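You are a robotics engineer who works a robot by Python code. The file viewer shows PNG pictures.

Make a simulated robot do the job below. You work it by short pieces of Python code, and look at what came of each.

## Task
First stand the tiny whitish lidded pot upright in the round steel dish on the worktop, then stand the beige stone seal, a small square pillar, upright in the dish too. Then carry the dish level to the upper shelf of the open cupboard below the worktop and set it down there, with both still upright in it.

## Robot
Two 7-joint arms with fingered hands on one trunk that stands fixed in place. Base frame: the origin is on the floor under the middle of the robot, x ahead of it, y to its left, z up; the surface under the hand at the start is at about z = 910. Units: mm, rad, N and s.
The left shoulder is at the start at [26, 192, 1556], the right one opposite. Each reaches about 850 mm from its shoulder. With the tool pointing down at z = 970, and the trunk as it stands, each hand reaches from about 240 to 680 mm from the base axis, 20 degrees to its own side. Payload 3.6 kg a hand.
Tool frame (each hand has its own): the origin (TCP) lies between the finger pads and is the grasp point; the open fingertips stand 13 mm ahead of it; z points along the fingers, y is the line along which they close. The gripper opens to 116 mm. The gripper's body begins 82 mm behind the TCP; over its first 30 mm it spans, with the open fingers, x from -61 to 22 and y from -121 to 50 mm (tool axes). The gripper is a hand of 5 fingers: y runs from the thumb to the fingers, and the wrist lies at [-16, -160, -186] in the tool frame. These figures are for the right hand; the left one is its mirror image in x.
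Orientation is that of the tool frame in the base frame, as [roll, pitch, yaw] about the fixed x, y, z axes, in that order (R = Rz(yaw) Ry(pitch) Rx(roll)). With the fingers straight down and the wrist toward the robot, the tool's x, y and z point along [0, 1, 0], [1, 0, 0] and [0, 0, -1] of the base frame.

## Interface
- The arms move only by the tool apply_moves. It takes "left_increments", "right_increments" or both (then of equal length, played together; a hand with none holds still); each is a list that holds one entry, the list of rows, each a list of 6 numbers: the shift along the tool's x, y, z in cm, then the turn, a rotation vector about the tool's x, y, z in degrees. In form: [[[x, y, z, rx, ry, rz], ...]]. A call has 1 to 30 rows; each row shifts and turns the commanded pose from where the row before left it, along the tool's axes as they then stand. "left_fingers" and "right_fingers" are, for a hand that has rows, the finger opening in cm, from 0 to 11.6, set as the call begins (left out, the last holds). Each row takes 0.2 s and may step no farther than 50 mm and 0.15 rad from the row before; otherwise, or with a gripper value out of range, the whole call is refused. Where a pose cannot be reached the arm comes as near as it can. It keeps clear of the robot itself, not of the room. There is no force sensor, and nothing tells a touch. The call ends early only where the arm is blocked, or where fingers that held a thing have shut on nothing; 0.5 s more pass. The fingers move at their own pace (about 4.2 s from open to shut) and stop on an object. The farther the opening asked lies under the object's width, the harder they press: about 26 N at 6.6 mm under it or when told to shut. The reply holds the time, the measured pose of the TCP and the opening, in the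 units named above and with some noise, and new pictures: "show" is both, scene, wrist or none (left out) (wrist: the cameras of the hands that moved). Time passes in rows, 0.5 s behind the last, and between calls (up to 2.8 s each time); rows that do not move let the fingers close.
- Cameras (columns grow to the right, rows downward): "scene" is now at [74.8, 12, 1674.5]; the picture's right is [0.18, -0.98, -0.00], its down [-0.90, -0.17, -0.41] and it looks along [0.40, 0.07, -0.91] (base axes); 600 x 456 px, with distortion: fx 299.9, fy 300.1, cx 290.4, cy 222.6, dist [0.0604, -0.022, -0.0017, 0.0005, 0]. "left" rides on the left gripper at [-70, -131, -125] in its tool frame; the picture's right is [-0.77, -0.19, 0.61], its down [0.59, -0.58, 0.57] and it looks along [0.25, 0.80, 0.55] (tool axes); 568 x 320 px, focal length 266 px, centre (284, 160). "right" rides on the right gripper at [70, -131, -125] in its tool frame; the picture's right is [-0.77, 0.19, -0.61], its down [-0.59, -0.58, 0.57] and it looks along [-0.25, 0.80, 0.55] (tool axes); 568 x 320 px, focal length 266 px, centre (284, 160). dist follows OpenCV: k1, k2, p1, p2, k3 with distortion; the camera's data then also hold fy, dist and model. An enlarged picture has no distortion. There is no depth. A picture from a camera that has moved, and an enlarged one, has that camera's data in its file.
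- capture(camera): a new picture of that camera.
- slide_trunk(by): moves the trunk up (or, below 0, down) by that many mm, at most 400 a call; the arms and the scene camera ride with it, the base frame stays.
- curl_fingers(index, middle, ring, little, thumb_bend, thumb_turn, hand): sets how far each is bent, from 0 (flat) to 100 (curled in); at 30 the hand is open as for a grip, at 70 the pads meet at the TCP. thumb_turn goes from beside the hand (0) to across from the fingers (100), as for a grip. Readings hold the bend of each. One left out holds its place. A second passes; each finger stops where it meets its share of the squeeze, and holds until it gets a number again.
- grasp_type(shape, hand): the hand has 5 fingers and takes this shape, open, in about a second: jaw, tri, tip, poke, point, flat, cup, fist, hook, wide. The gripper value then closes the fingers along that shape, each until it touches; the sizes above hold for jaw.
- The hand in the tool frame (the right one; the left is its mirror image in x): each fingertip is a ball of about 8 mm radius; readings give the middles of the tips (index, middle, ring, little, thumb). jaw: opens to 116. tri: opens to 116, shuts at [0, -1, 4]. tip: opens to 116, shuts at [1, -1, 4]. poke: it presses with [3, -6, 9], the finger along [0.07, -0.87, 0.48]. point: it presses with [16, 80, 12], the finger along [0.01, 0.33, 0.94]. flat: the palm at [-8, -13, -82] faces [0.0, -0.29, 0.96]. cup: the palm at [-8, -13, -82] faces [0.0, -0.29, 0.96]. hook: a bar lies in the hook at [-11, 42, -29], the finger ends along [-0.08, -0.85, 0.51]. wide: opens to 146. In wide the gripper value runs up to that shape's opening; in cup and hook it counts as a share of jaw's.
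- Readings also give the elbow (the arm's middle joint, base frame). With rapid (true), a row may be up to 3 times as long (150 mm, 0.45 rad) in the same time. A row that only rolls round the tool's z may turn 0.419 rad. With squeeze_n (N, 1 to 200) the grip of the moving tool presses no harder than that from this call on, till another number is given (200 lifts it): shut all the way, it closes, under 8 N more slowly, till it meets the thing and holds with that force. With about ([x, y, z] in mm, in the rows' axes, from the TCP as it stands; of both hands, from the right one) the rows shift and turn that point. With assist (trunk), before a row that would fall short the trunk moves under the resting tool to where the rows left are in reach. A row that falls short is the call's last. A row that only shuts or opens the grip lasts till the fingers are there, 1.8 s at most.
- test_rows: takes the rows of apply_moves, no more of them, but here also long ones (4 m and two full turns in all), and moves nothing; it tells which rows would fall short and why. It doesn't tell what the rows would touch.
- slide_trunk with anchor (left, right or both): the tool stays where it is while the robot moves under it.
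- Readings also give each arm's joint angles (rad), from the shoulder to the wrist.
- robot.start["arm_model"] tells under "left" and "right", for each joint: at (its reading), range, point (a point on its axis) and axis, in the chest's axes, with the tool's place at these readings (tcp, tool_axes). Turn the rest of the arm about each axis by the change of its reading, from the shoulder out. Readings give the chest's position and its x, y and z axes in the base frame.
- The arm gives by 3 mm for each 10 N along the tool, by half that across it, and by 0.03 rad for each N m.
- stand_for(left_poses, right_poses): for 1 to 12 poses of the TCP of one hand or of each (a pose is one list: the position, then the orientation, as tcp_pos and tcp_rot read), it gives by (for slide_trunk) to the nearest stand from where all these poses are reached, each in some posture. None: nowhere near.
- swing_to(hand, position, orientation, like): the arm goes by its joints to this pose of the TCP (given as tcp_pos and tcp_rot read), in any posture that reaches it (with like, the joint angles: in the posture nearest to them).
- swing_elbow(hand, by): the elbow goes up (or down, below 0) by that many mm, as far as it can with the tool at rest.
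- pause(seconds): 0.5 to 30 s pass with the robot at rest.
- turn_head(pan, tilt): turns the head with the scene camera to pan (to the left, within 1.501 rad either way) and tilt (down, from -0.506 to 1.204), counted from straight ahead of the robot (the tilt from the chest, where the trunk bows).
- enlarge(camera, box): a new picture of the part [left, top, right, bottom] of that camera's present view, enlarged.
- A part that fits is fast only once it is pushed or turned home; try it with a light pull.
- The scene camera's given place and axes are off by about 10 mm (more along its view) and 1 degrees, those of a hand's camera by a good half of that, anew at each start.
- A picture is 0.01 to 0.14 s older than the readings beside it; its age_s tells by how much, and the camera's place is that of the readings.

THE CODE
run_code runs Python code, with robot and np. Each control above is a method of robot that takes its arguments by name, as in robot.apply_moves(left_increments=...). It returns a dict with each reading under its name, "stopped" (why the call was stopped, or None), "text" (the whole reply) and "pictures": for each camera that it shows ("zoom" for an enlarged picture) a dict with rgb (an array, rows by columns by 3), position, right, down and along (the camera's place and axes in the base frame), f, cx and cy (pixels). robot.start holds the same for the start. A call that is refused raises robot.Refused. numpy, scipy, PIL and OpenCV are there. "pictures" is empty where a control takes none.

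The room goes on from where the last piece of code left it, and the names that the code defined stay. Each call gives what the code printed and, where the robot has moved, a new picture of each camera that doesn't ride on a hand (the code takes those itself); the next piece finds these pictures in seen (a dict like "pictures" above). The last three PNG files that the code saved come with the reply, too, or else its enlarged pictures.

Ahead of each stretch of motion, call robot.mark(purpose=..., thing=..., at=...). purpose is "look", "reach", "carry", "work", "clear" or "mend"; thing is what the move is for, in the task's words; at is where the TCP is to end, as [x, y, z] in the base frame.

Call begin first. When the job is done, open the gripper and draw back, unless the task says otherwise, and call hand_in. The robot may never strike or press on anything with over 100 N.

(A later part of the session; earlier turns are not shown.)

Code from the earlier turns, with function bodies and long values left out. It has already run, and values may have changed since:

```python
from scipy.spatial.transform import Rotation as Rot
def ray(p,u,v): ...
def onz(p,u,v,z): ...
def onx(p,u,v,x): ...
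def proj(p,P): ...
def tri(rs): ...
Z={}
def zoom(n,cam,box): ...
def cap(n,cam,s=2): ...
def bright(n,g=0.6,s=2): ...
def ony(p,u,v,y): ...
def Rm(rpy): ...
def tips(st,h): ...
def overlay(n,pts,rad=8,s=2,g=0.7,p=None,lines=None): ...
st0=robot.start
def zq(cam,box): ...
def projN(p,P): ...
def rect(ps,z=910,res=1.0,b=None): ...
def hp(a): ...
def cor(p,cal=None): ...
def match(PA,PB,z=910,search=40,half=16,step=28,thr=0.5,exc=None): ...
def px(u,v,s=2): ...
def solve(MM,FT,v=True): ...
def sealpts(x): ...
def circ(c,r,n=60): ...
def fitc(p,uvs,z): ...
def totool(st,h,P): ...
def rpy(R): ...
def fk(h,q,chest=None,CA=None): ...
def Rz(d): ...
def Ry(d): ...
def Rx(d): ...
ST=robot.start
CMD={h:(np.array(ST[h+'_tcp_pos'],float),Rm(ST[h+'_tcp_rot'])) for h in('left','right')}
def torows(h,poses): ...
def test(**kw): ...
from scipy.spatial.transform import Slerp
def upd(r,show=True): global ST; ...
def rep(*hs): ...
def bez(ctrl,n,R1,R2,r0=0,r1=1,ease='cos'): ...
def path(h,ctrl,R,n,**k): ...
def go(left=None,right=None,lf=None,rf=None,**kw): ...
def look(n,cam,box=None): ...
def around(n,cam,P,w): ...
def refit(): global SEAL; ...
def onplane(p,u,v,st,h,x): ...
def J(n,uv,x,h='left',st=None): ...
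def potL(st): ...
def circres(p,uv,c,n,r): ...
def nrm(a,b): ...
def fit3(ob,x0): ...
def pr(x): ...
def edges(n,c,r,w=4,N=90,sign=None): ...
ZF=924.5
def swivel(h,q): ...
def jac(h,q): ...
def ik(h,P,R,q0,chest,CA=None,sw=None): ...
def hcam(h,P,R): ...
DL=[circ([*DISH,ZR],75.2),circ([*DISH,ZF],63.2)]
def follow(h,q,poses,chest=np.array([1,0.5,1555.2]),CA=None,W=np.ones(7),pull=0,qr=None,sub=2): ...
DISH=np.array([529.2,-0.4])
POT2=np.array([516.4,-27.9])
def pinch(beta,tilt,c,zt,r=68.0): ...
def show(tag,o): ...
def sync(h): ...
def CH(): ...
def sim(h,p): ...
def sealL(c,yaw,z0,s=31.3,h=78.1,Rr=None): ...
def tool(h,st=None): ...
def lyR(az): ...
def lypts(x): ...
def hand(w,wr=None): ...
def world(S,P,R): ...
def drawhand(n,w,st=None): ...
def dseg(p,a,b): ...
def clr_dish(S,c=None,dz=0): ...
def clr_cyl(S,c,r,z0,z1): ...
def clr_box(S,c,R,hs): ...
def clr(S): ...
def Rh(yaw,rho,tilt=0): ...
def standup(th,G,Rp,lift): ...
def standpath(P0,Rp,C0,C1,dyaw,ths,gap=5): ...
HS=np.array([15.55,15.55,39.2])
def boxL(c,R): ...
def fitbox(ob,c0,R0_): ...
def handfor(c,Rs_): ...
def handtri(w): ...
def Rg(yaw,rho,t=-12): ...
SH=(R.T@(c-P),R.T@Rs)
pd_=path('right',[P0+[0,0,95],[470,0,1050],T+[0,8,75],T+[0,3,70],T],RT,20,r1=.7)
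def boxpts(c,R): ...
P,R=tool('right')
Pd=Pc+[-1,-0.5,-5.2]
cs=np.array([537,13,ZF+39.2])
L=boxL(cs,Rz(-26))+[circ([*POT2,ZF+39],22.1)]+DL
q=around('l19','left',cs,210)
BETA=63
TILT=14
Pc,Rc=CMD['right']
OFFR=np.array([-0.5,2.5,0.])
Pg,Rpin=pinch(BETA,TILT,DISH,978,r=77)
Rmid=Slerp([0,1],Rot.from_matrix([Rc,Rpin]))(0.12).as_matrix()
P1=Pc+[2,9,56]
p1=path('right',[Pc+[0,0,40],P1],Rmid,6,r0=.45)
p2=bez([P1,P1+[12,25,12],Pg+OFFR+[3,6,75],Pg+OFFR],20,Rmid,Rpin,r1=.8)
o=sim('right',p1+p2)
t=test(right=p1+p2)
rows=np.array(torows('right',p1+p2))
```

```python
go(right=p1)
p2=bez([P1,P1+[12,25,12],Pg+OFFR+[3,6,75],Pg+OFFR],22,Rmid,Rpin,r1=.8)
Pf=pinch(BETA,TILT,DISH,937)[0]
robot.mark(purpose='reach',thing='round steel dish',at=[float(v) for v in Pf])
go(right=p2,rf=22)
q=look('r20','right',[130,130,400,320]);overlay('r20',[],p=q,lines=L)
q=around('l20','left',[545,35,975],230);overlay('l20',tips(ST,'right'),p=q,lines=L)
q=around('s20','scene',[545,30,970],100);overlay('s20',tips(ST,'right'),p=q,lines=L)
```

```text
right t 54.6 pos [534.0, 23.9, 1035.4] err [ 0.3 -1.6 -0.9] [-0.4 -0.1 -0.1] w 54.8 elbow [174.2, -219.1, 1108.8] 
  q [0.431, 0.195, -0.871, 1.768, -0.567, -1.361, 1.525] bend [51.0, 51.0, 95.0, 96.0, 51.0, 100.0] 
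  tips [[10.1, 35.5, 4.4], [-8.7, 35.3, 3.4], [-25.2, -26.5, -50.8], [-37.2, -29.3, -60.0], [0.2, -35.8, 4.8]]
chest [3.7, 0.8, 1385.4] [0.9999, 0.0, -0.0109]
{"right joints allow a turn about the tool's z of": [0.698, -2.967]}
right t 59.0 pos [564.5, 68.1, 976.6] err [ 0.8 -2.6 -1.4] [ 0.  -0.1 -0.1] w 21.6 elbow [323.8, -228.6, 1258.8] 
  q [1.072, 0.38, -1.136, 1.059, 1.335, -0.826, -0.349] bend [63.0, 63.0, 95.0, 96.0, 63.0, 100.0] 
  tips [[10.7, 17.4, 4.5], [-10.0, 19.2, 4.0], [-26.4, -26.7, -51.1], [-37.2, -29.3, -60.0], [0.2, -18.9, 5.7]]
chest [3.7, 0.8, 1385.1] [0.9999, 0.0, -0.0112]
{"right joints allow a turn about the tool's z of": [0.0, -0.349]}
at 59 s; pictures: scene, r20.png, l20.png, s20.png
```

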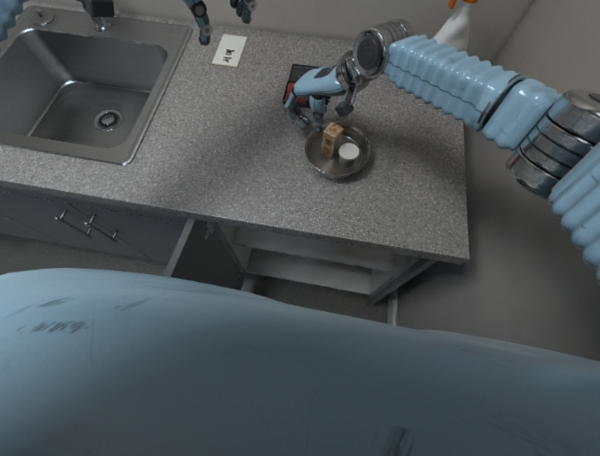

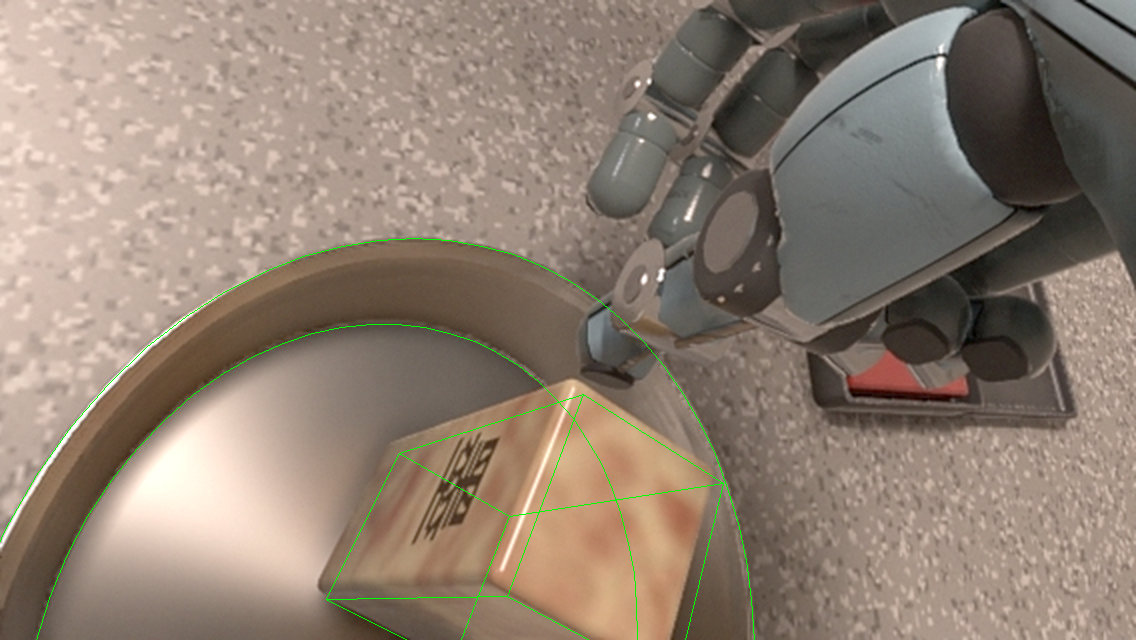

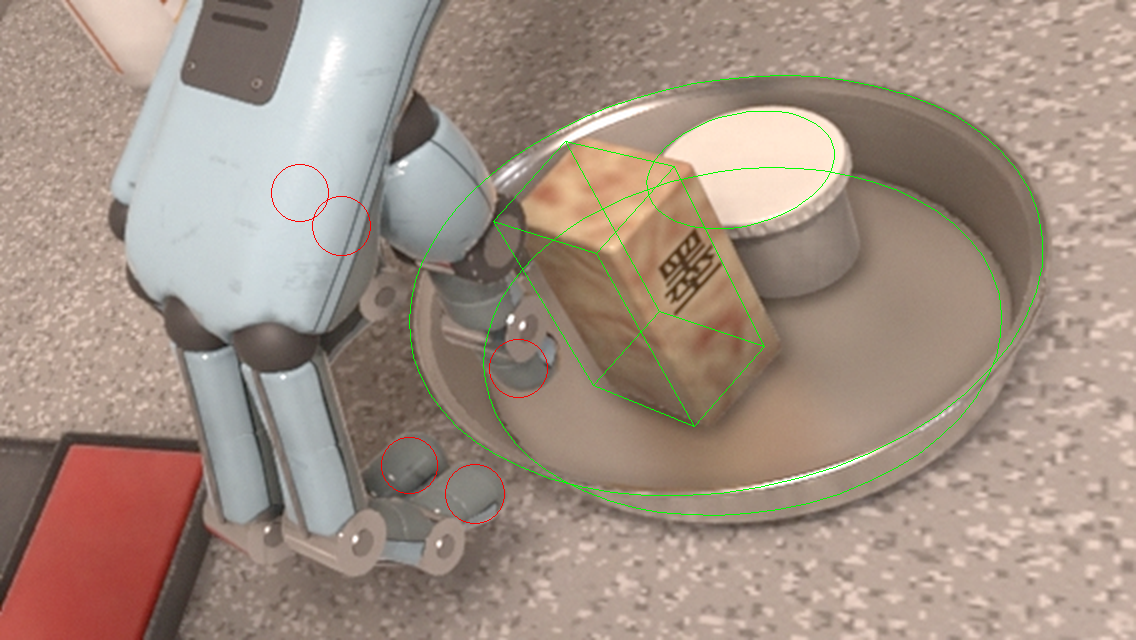

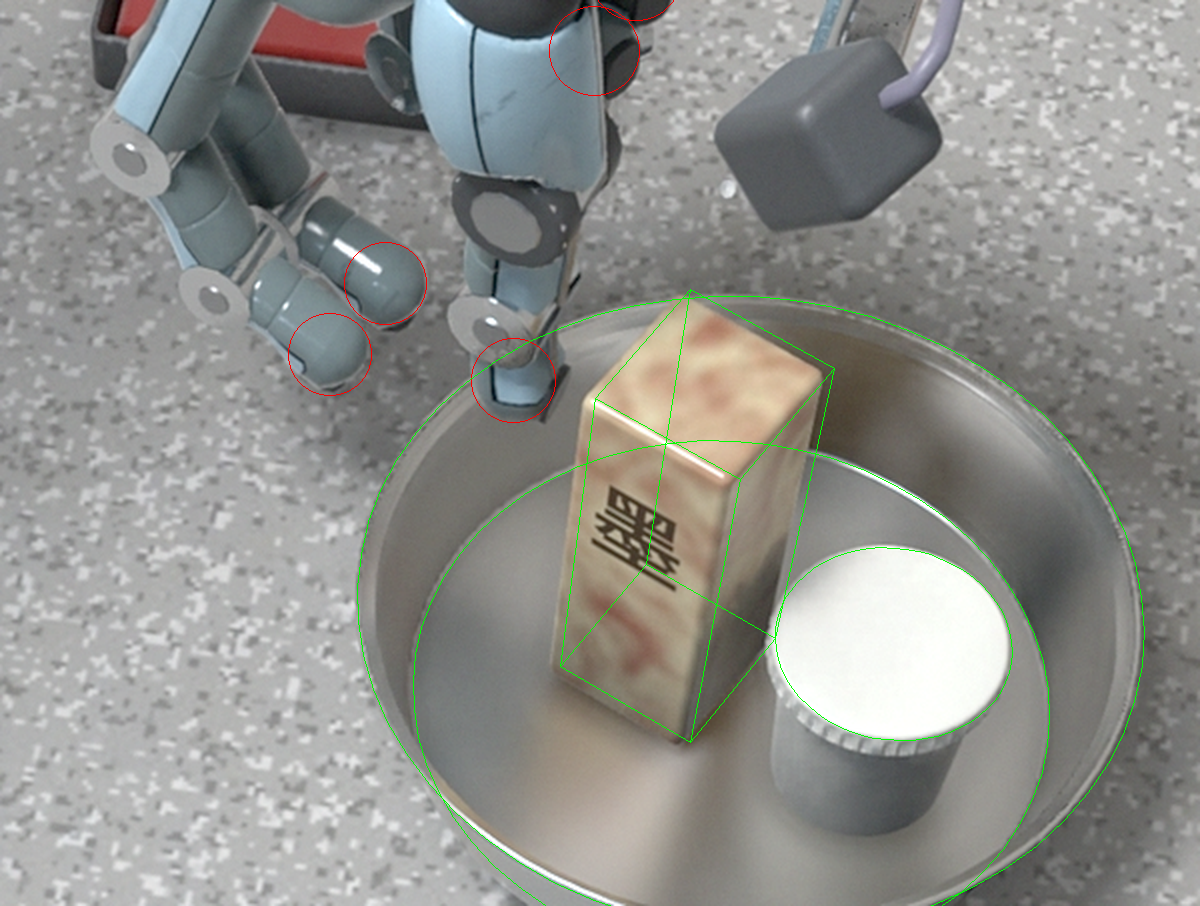

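```python
for n,ua,ub,uc in [('iDIP',(213,298),(635,87),(444,546)),('tIP',(489,332),(638,284),(524,328)),('tMCP',(506,223),(729,232),(503,244))]:
    P,e=tri([ray(cor(Z['s20']),*px(*ua)),ray(cor(Z['r20']),*px(*ub))]);print('R',n,totool(ST,'right',P),np.round(e,1))
c,Rs=fitbox([('r20',(-1,1,1),(573,376)),('r20',(1,1,1),(714,470)),('r20',(-1,-1,1),(495,582)),('r20',(-1,1,-1),(391,441)),('r20',(-1,-1,-1),(316,586)),
 ('s20',(1,1,1),(681,293)),('s20',(-1,1,1),(583,400)),('s20',(-1,1,-1),(550,664)),('s20',(1,-1,1),(823,371)),('s20',(-1,-1,1),(727,481)),('s20',(-1,-1,-1),(678,744))],cs,Rz(-26))
print(c,Rot.from_matrix(Rs).as_euler('xyz',degrees=True));cs=c;RsD=Rs
def rad(P):return np.c_[(P[:,:2]-DISH)@Rz(BETA)[:2,:2],P[:,2]]
for tl_ in (14,18,22):
  for r_,z_ in ((76,960),(75,950),(72,942),(71,939),(70,937),(69,936)):
    a,b=pinch(BETA,tl_,DISH,z_,r_);S=world(handtri(22),a,b)
    print(tl_,r_,z_,'seal',round(clr_box(S,cs,Rs,HS),1),'thumb-dish',round(clr_dish(S[32:44]),1),'fing-dish',round(clr_dish(S[:32]),1),'ring',round(clr_dish(S[-24:]),1),'table',clr(S)[2].round(1),rad(S[[0,32]])[:,[0,2]].ravel())
```

```text
R iDIP [ 20.6  35.1 -10.7] [0.2 0.2]
R tIP [ 10.1 -23.9 -15.4] [0.1 0.1]
R tMCP [ 15.7 -37.1 -48.2] [0.3 0.3]
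res [ 0.1  0.1  0.7 -0.  -0.3 -0.2  0.2  0.   0.1  0.3 -0.2 -0.4 -0.  -0.
 -0.4  0.6  0.2  0.1  0.1  0.4 -0.   0.1]
[533.7  15.  966.6] [  0.3  -0.4 -26.6]
14 76 960 seal 9.8 thumb-dish 11.2 fing-dish 10.3 ring 31.6 table 30.3 [ 93.2 950.6  54.7 961.2]
14 75 950 seal 6.7 thumb-dish 8.2 fing-dish 12.7 ring 21.5 table 20.3 [ 92.2 940.6  53.7 951.2]
14 72 942 seal 3.6 thumb-dish 8.6 fing-dish 12.8 ring 13.4 table 12.3 [ 89.2 932.6  50.7 943.2]
14 71 939 seal 2.6 thumb-dish 6.7 fing-dish 12.7 ring 10.4 table 9.3 [ 88.2 929.6  49.7 940.2]
14 70 937 seal 1.6 thumb-dish 4.7 fing-dish 12.4 ring 8.2 table 7.3 [ 87.2 927.6  48.7 938.2]
14 69 936 seal 0.6 thumb-dish 3.7 fing-dish 11.7 ring 6.9 table 6.3 [ 86.2 926.6  47.7 937.2]
18 76 960 seal 14.0 thumb-dish 12.0 fing-dish 9.7 ring 31.9 table 29.2 [ 92.5 949.4  54.8 962.7]
18 75 950 seal 10.7 thumb-dish 8.5 fing-dish 12.8 ring 21.9 table 19.2 [ 91.5 939.4  53.8 952.7]
18 72 942 seal 7.6 thumb-dish 8.9 fing-dish 12.5 ring 13.6 table 11.2 [ 88.5 931.4  50.8 944.7]
18 71 939 seal 6.6 thumb-dish 8.2 fing-dish 12.4 ring 10.6 table 8.2 [ 87.5 928.4  49.8 941.7]
18 70 937 seal 5.6 thumb-dish 6.2 fing-dish 12.1 ring 8.5 table 6.2 [ 86.5 926.4  48.8 939.7]
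18 69 936 seal 4.6 thumb-dish 5.2 fing-dish 11.4 ring 7.4 table 5.2 [ 85.5 925.4  47.8 938.7]
22 76 960 seal 14.7 thumb-dish 12.6 fing-dish 9.2 ring 32.1 table 28.0 [ 91.7 948.2  55.  964.2]
22 75 950 seal 13.6 thumb-dish 8.7 fing-dish 12.5 ring 22.3 table 18.0 [ 90.7 938.2  54.  954.2]
22 72 942 seal 10.6 thumb-dish 9.2 fing-dish 12.1 ring 13.9 table 10.0 [ 87.7 930.2  51.  946.2]
22 71 939 seal 9.6 thumb-dish 9.2 fing-dish 12.0 ring 10.8 table 7.0 [ 86.7 927.2  50.  943.2]
22 70 937 seal 8.6 thumb-dish 7.7 fing-dish 11.7 ring 8.6 table 5.0 [ 85.7 925.2  49.  941.2]
22 69 936 seal 7.5 thumb-dish 6.7 fing-dish 11.0 ring 7.5 table 4.0 [ 84.7 924.2  48.  940.2]
at 59 s; pictures: none, as the robot has not moved
```

```python
for n,ip,mc,nl in [('h2',(427,518),(520,384),(394,623)),('r5',(564,453),(622,385),(546,532)),('r19',(611,300),(712,205),(583,442)),('r15',(620,358),(744,241),(585,526)),('r12',(623,291),(726,194),(603,431)),('r6',(597,279),(723,165),(568,440)),('r13',(592,323),(720,218),(562,486)),('r16',(634,306),(750,206),(606,450)),('r20',(638,284),(729,232),(606,377)),('r7',(587,276),(709,207),(552,395))]:
    st=Z[n].get('st',st0);q=cor(Z[n])
    a=onplane(q,*px(*ip),st,'right',10.5)[1:];b=onplane(q,*px(*mc),st,'right',15.5)[1:];d=onplane(q,*px(*nl),st,'right',0)[1:];t=np.array(st['right_fingertips'][4][1:])
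    print(n,st['right_shape'],st['right_grip_width'],'tip',t,'IP',a,'MCP',b,'nail',d,'ang tip',np.degrees(np.arctan2(*(a-t)*[1,-1])).round(0),'ang nail',np.degrees(np.arctan2(*(a-d)*[1,-1])).round(0))
q=around('s21','scene',tips(ST,'right')[4]+[0,0,15],50);overlay('s21',[],p=q)
```

```text
h2 jaw 115.8 tip [-67.1   4.3] IP [-64.1 -17.1] MCP [-50.  -47.9] nail [-74.9   3.9] ang tip 8.0 ang nail 27.0
r5 jaw 62.1 tip [-39.8   5.4] IP [-35.5 -14.2] MCP [-31.4 -44.7] nail [-49.7   3.3] ang tip 12.0 ang nail 39.0
r19 tri 54.6 tip [-35.8   4.8] IP [-28.4 -14.3] MCP [-30.8 -47.2] nail [-45.9   1.7] ang tip 21.0 ang nail 48.0
r15 tri 54.8 tip [-36.4   4.4] IP [-26.  -12.2] MCP [-27.8 -46.5] nail [-44.    4.1] ang tip 32.0 ang nail 48.0
r12 tri 50.9 tip [-33.8   5.1] IP [-24.6 -10.9] MCP [-27.3 -45.4] nail [-43.6   2.5] ang tip 30.0 ang nail 55.0
r6 jaw 29.4 tip [-21.6   4.2] IP [-14.1 -13.3] MCP [-18.7 -47.8] nail [-31.2   1.9] ang tip 23.0 ang nail 48.0
r13 tri 24.6 tip [-23.    3.7] IP [-16.7 -14.9] MCP [-24.  -49.6] nail [-33.3   0.6] ang tip 19.0 ang nail 47.0
r16 tri 26.6 tip [-21.2   4.2] IP [-18.1 -12.7] MCP [-23.8 -46. ] nail [-32.5   3.3] ang tip 10.0 ang nail 42.0
r20 tri 21.6 tip [-18.9   5.7] IP [-24.6 -15.9] MCP [-36.6 -47.6] nail [-28.9   5.6] ang tip -15.0 ang nail 11.0
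r7 jaw 21.0 tip [-20.3   6.1] IP [-24.6 -14. ] MCP [-37.  -47.3] nail [-30.1   5.9] ang tip -12.0 ang nail 15.0
at 59 s; pictures: s21.png
```

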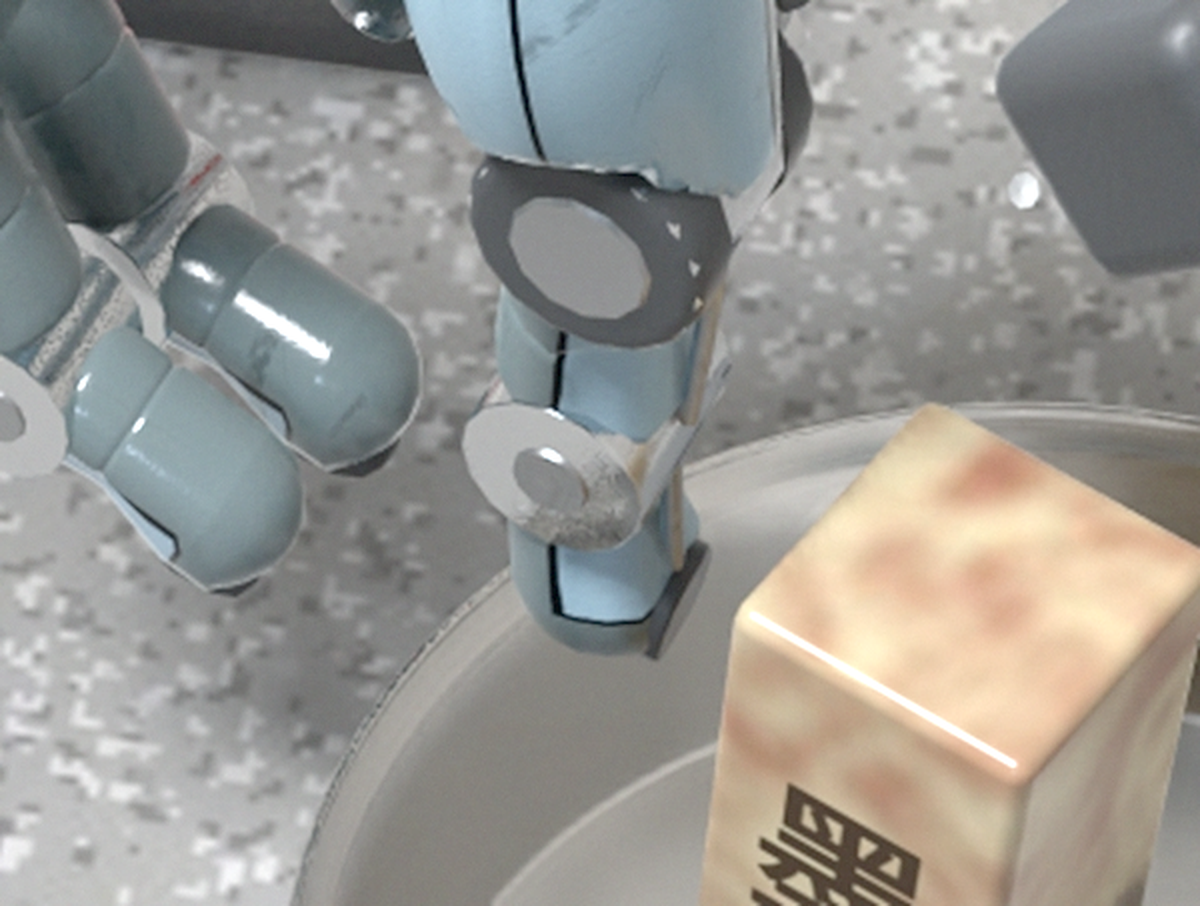

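```python
upd(robot.curl_fingers(hand='right',index=68,middle=68,thumb_bend=60));rep('right')
L=boxL(np.array([535.5,14.8,ZF+39.2]),Rz(-26.5))+DL
q=look('r22','right',[230,130,370,270]);overlay('r22',tips(ST,'right')[[0,1,4]],p=q)
q=around('s22','scene',tips(ST,'right')[4]+[0,15,15],60);overlay('s22',tips(ST,'right')[[0,1,4]],p=q)
```

```text
right t 60.3 pos [564.6, 68.1, 976.8] err [ 0.9 -2.6 -1.2] [ 0.  -0.1 -0.1] w 8.1 elbow [323.8, -228.6, 1258.8] 
  q [1.072, 0.38, -1.136, 1.061, 1.335, -0.826, -0.347] bend [68.0, 68.0, 95.0, 96.0, 66.0, 100.0] 
  tips [[8.2, 9.8, 3.2], [-9.1, 11.6, 4.2], [-26.4, -26.7, -51.1], [-37.2, -29.3, -60.0], [0.9, -10.7, 2.7]]
chest [3.7, 0.7, 1385.1] [0.9999, 0.0, -0.0111]
at 60 s; pictures: scene, r22.png, s22.png
```

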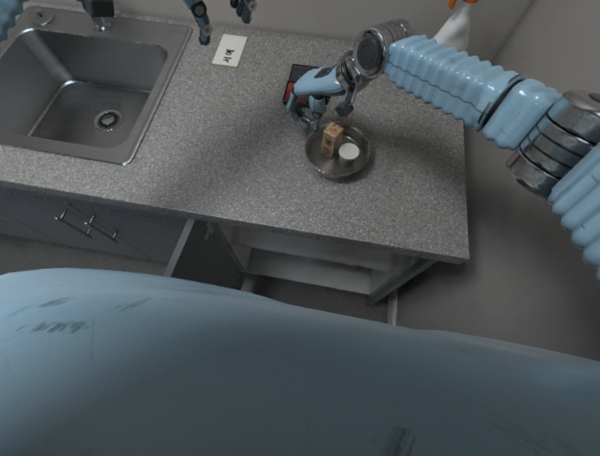

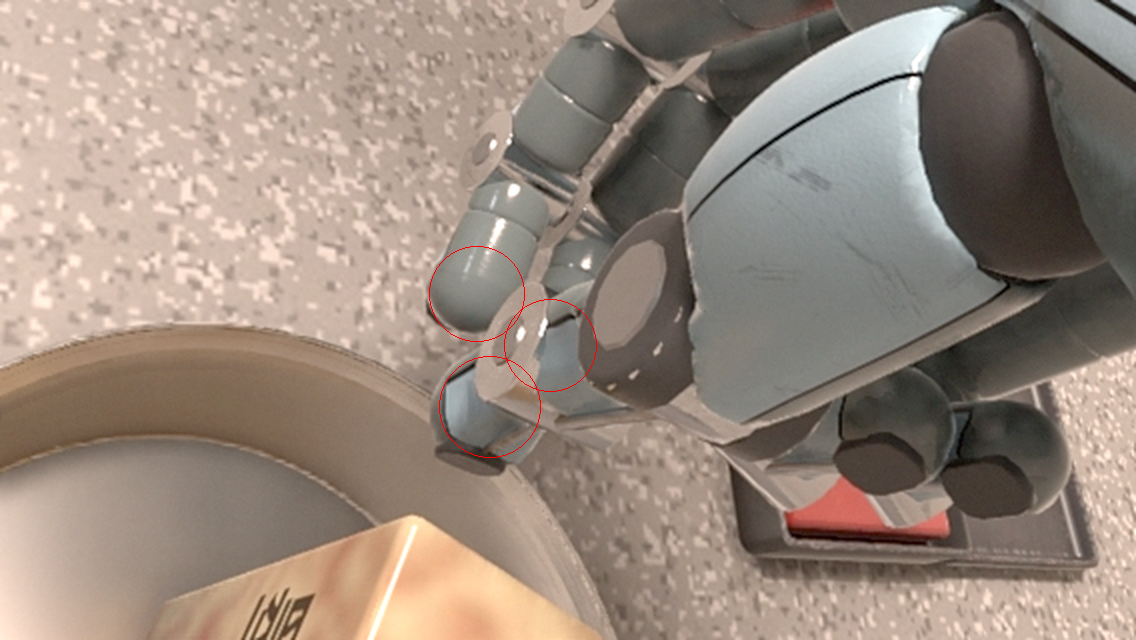

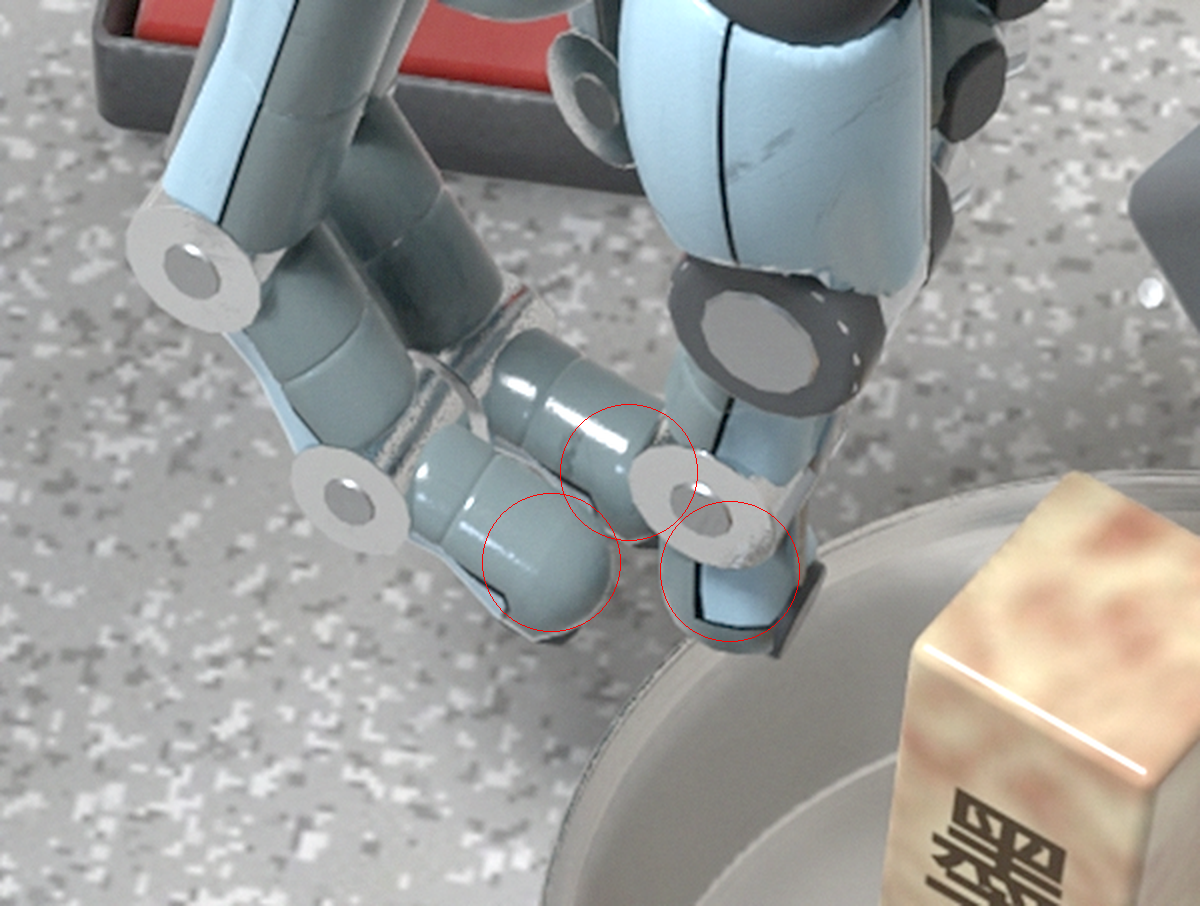

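```python
def thumb(n,ip,mc,nl):
    st=Z[n]['st'];q=cor(Z[n])
    a=onplane(q,*px(*ip),st,'right',10.5)[1:];b=onplane(q,*px(*mc),st,'right',15.5)[1:];d=onplane(q,*px(*nl),st,'right',0)[1:];t=np.array(st['right_fingertips'][4][1:])
    print(n,'tip',t,'IP',a,'MCP',b,'nail',d,'ang tip',np.degrees(np.arctan2(*(a-t)*[1,-1])).round(0),'ang nail',np.degrees(np.arctan2(*(a-d)*[1,-1])).round(0))
thumb('r22',(508,342),(631,293),(468,459));thumb('s22',(700,510),(760,340),(797,610))
for n,ua,ub in [('iDIP',(349,500),(484,150)),('tIP',(700,510),(508,342)),('tMCP',(760,340),(631,293)),('nail',(797,610),(468,459))]:
    P,e=tri([ray(cor(Z['s22']),*px(*ua)),ray(cor(Z['r22']),*px(*ub))]);print('R',n,totool(ST,'right',P),np.round(e,1))
print(ST['text'])
print(test(right=[CMD['right']])['text'],tips(ST,'right'))
```

```text
r22 tip [-10.7   2.7] IP [-15.2 -14.6] MCP [-33.  -47.8] nail [-18.3   6.9] ang tip -15.0 ang nail 8.0
s22 tip [-10.7   2.7] IP [-16.8 -15.8] MCP [-34.1 -48.5] nail [-19.1   6. ] ang tip -18.0 ang nail 6.0
R iDIP [20.3 27.7 -8.8] [0.1 0.1]
R tIP [ 12.1 -18.3 -17.4] [0.1 0.1]
R tMCP [ 16.6 -35.  -49.4] [0.1 0.1]
R nail [  1.3 -20.3   4.6] [0.1 0.1]
t: 60.3
left_tcp_pos: [552.9, 224.6, 1190.9]
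left_tcp_rot: [3.001, 0.0, 0.782]
left_grip_width: 61.7
left_shape: jaw
left_bend: [49.0, 49.0, 50.0, 49.0, 48.0, 100.0]
left_fingertips: [[-8.7, 36.5, 5.2], [9.7, 38.8, 5.1], [26.9, 38.0, 0.2], [43.4, 41.1, -16.6], [0.6, -39.1, 5.1]]
left_joint angles: [0.503, 1.042, -0.195, 1.712, 1.546, -1.016, -0.442]
left_elbow: [169.6, 445.1, 1264.9]
right_tcp_pos: [564.6, 68.1, 976.8]
right_tcp_rot: [-2.899, 0.002, 2.669]
right_grip_width: 8.1
right_shape: fingers
right_bend: [68.0, 68.0, 95.0, 96.0, 66.0, 100.0]
right_fingertips: [[8.2, 9.8, 3.2], [-9.1, 11.6, 4.2], [-26.4, -26.7, -51.1], [-37.2, -29.3, -60.0], [0.9, -10.7, 2.7]]
right_joint angles: [1.072, 0.38, -1.136, 1.061, 1.335, -0.826, -0.347]
right_elbow: [323.8, -228.6, 1258.8]
trunk travel left (down, up): [-578.0, 185.0]
chest position: [3.7, 0.7, 1385.1]
chest axes: [[0.9999, 0.0, -0.0111], [0.0, 1.0, -0.0002], [0.0111, 0.0002, 0.9999]]
head pan, tilt: [0.183, 1.15]
every row is in reach
right fingertips at the last pose, as now bent (base frame): [[559.0, 81.0, 971.0], [577.0, 73.0, 970.0], [580.0, 45.0, 1033.0], [590.0, 40.0, 1042.0], [557.0, 59.0, 977.0]] [[ 561.3   79.6  971.3]
 [ 577.4   73.1  970. ]
 [ 581.8   44.  1032.9]
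 [ 591.2   38.7 1042.2]
 [ 558.8   58.7  976.7]]
at 60 s; pictures: scene
```

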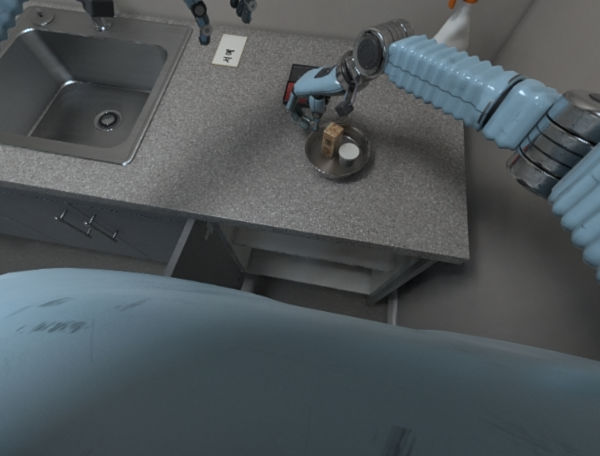

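```python
TILT=9;OFFR=np.array([-0.9,2.6,1.2])
Pf,Rpin=pinch(BETA,TILT,DISH,937,r=78.5);Pc,Rc=CMD['right']
p=[(Pc+[0,0,-1],Rc),(Pc+[0,0,-3],Rc)];p+=bez([p[-1][0],Pf+OFFR],8,Rc,Rpin)
t=test(right=p);print(t['text']);assert 'every row' in t['text']
go(right=p,rf=31);print(ST['right_shape'],rad(tips(ST,'right')))
q=look('r23','right',[230,130,370,270]);overlay('r23',tips(ST,'right')[[0,1,4]],p=q)
q=around('s23','scene',tips(ST,'right')[4]+[0,10,20],70);overlay('s23',tips(ST,'right')[[0,1,4]],p=q,lines=DL)
q=around('l23','left',[545,35,955],220);overlay('l23',[],p=q)
```

```text
every row is in reach
right fingertips at the last pose, as now bent (base frame): [[560.0, 83.0, 932.0], [577.0, 75.0, 932.0], [578.0, 42.0, 992.0], [588.0, 37.0, 1001.0], [558.0, 61.0, 936.0]]
right t 62.7 pos [562.7, 70.7, 937.0] err [-1.2 -1.4 -1.2] [-0.4 -0.  -0.1] w 30.2 elbow [306.1, -229.0, 1227.0] 
  q [0.974, 0.349, -1.11, 0.997, 1.356, -0.7, -0.482] bend [59.0, 59.0, 95.0, 96.0, 60.0, 100.0] 
  tips [[10.2, 23.6, 3.6], [-9.4, 22.9, 3.5], [-26.4, -26.7, -51.1], [-37.2, -29.3, -60.0], [0.2, -23.4, 4.0]]
chest [3.7, 0.8, 1385.1] [0.9999, -0.0001, -0.0111]
{"right joints allow a turn about the tool's z of": [0.0, 0.0]}
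tri [[ 101.3   12.6  929.6]
 [ 100.6   -7.   929.9]
 [  60.5  -23.7  991.9]
 [  59.4  -34.5 1001.1]
 [  54.8    2.7  936.9]]
at 63 s; pictures: scene, r23.png, s23.png, l23.png
```

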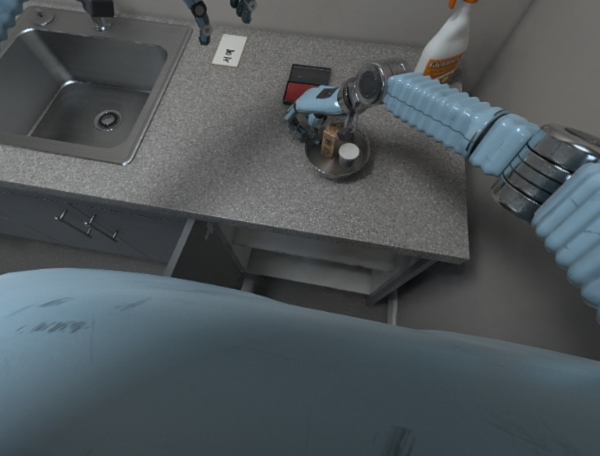

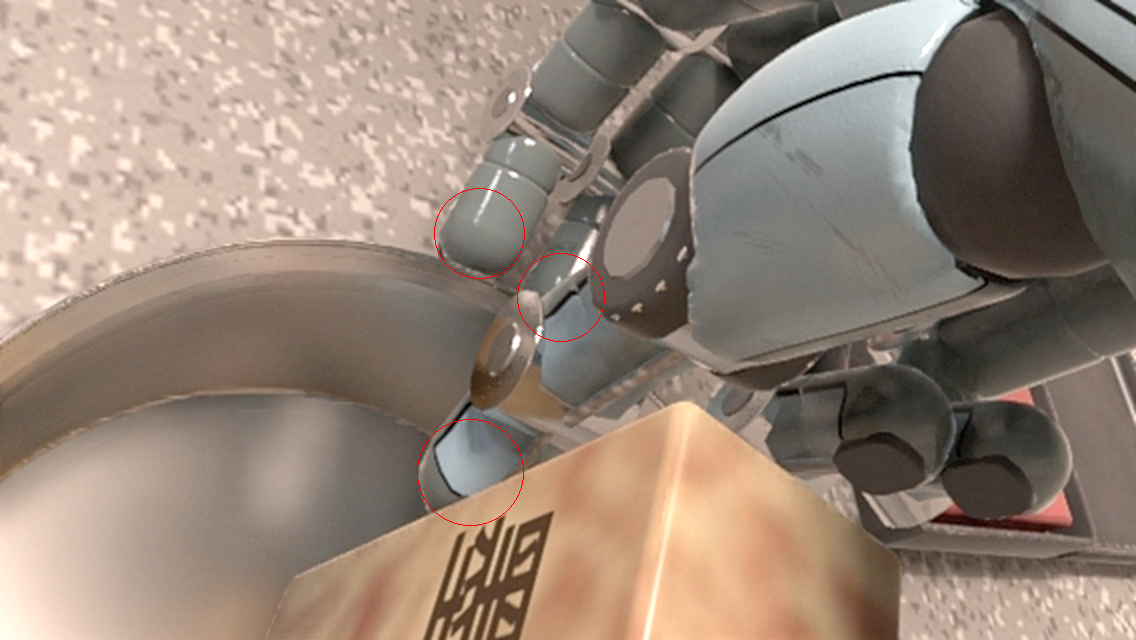

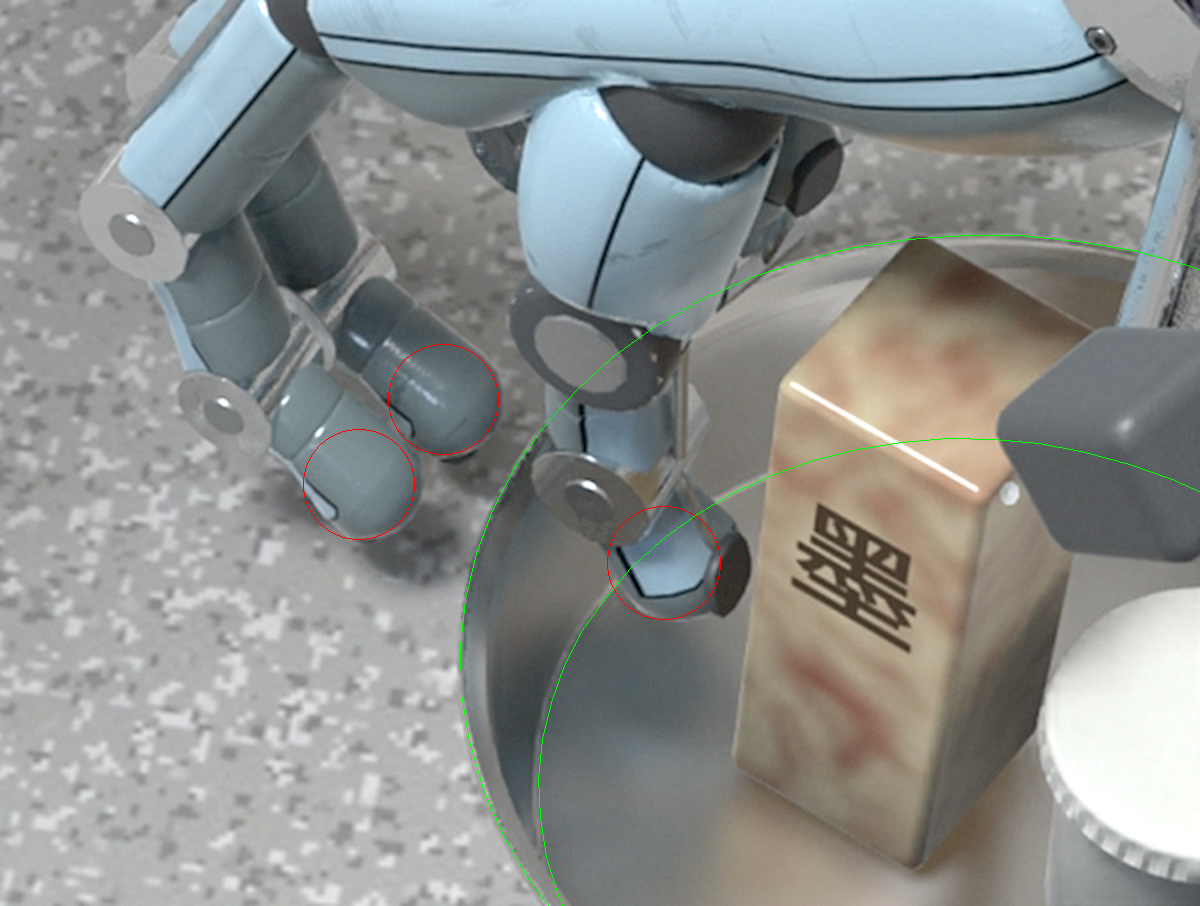

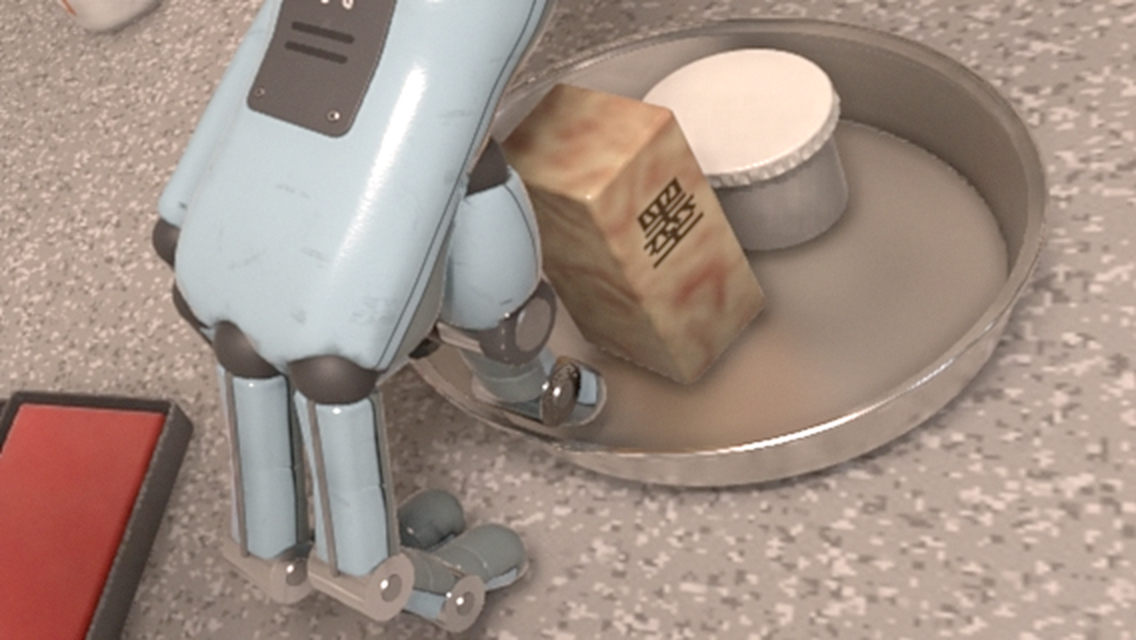

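```python
thumb('s23',(588,501),(580,355),(733,572))
for n,ua,ub in [('iDIP',(223,415),(503,105)),('tIP',(588,501),(504,350)),('tMCP',(580,355),(639,226))]:
    P,e=tri([ray(cor(Z['s23']),*px(*ua)),ray(cor(Z['r23']),*px(*ub))]);print('R',n,totool(ST,'right',P),rad(P[None]),np.round(e,1))
print(onplane(cor(Z['r23']),*px(504,350),ST,'right',10.5),onplane(cor(Z['r23']),*px(639,226),ST,'right',15.5))
# wall profile from the first picture: inner top break
pd=cor(Z['s4'])
for uv in [(218,420),(1020,465),(600,101)]:
    print([ (z,round(np.hypot(*(onz(pd,*px(*uv),z)[:2]-DISH)),1)) for z in (946,949,952)])
```

```text
s23 tip [-23.4   4. ] IP [-19.6 -15. ] MCP [-25.2 -48.6] nail [-35.5  -0.2] ang tip 11.0 ang nail 47.0
R iDIP [ 20.5  37.9 -11.7] [[117.8  22.9 942.3]] [0. 0.]
R tIP [ 12.2 -21.1 -17.6] [[ 60.6  14.8 957.7]] [0.2 0.2]
R tMCP [ 18.3 -27.7 -52.2] [[ 59.8  21.  992.9]] [0.1 0.1]
[ 10.5 -18.  -15. ] [ 15.5 -22.4 -48.8]
[(946, np.float64(70.9)), (949, np.float64(70.9)), (952, np.float64(70.9))]
[(946, np.float64(72.9)), (949, np.float64(72.3)), (952, np.float64(71.8))]
[(946, np.float64(74.4)), (949, np.float64(72.3)), (952, np.float64(70.2))]
at 63 s; pictures: none, as the robot has not moved
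```

```python
Pc,Rc=CMD['right']
go(right=path('right',[Pc+Rz(BETA)@[2,-2,-2.5]],None,2))
upd(robot.curl_fingers(hand='right',index=72,middle=72));rep('right');print(rad(tips(ST,'right')))
q=look('r24','right',[230,130,370,270]);overlay('r24',tips(ST,'right')[[0,1,4]],p=q)
q=around('s24','scene',tips(ST,'right')[4]+[0,10,20],70);overlay('s24',tips(ST,'right')[[0,1,4]],p=q,lines=DL)
```

```text
right t 63.4 pos [565.8, 71.2, 934.3] err [-0.8 -1.8 -1.4] [-0.2 -0.1 -0.1] w 31.0 elbow [304.2, -218.2, 1227.3] 
  q [0.977, 0.33, -1.103, 0.956, 1.374, -0.7, -0.517] bend [59.0, 59.0, 95.0, 96.0, 59.0, 100.0] 
  tips [[10.2, 23.6, 3.6], [-9.4, 22.9, 3.5], [-26.4, -26.7, -51.1], [-37.2, -29.3, -60.0], [-0.1, -25.3, 4.1]]
chest [3.3, 0.4, 1385.1] [0.9999, -0.0004, -0.0108]
{"right joints allow a turn about the tool's z of": [0.0, 0.0]}
right t 65.3 pos [566.7, 72.1, 932.8] err [ 0.1 -0.9 -2.9] [ 0.1  0.  -0.1] w 13.7 elbow [304.1, -224.5, 1227.4] 
  q [0.974, 0.33, -1.098, 0.951, 1.382, -0.698, -0.527] bend [72.0, 72.0, 95.0, 96.0, 65.0, 100.0] 
  tips [[7.8, 3.1, 2.7], [-9.2, 2.7, 2.2], [-26.4, -26.7, -51.1], [-37.2, -29.3, -60.0], [-0.1, -25.3, 4.1]]
chest [3.6, 0.7, 1385.1] [0.9999, 0.0002, -0.0111]
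[[ 84.3   7.3 929.7]
 [ 83.9  -9.7 930.2]
 [ 63.2 -26.9 987.4]
 [ 62.  -37.7 996.6]
 [ 56.   -0.6 932.7]]
at 65 s; pictures: scene, r24.png, s24.png
```

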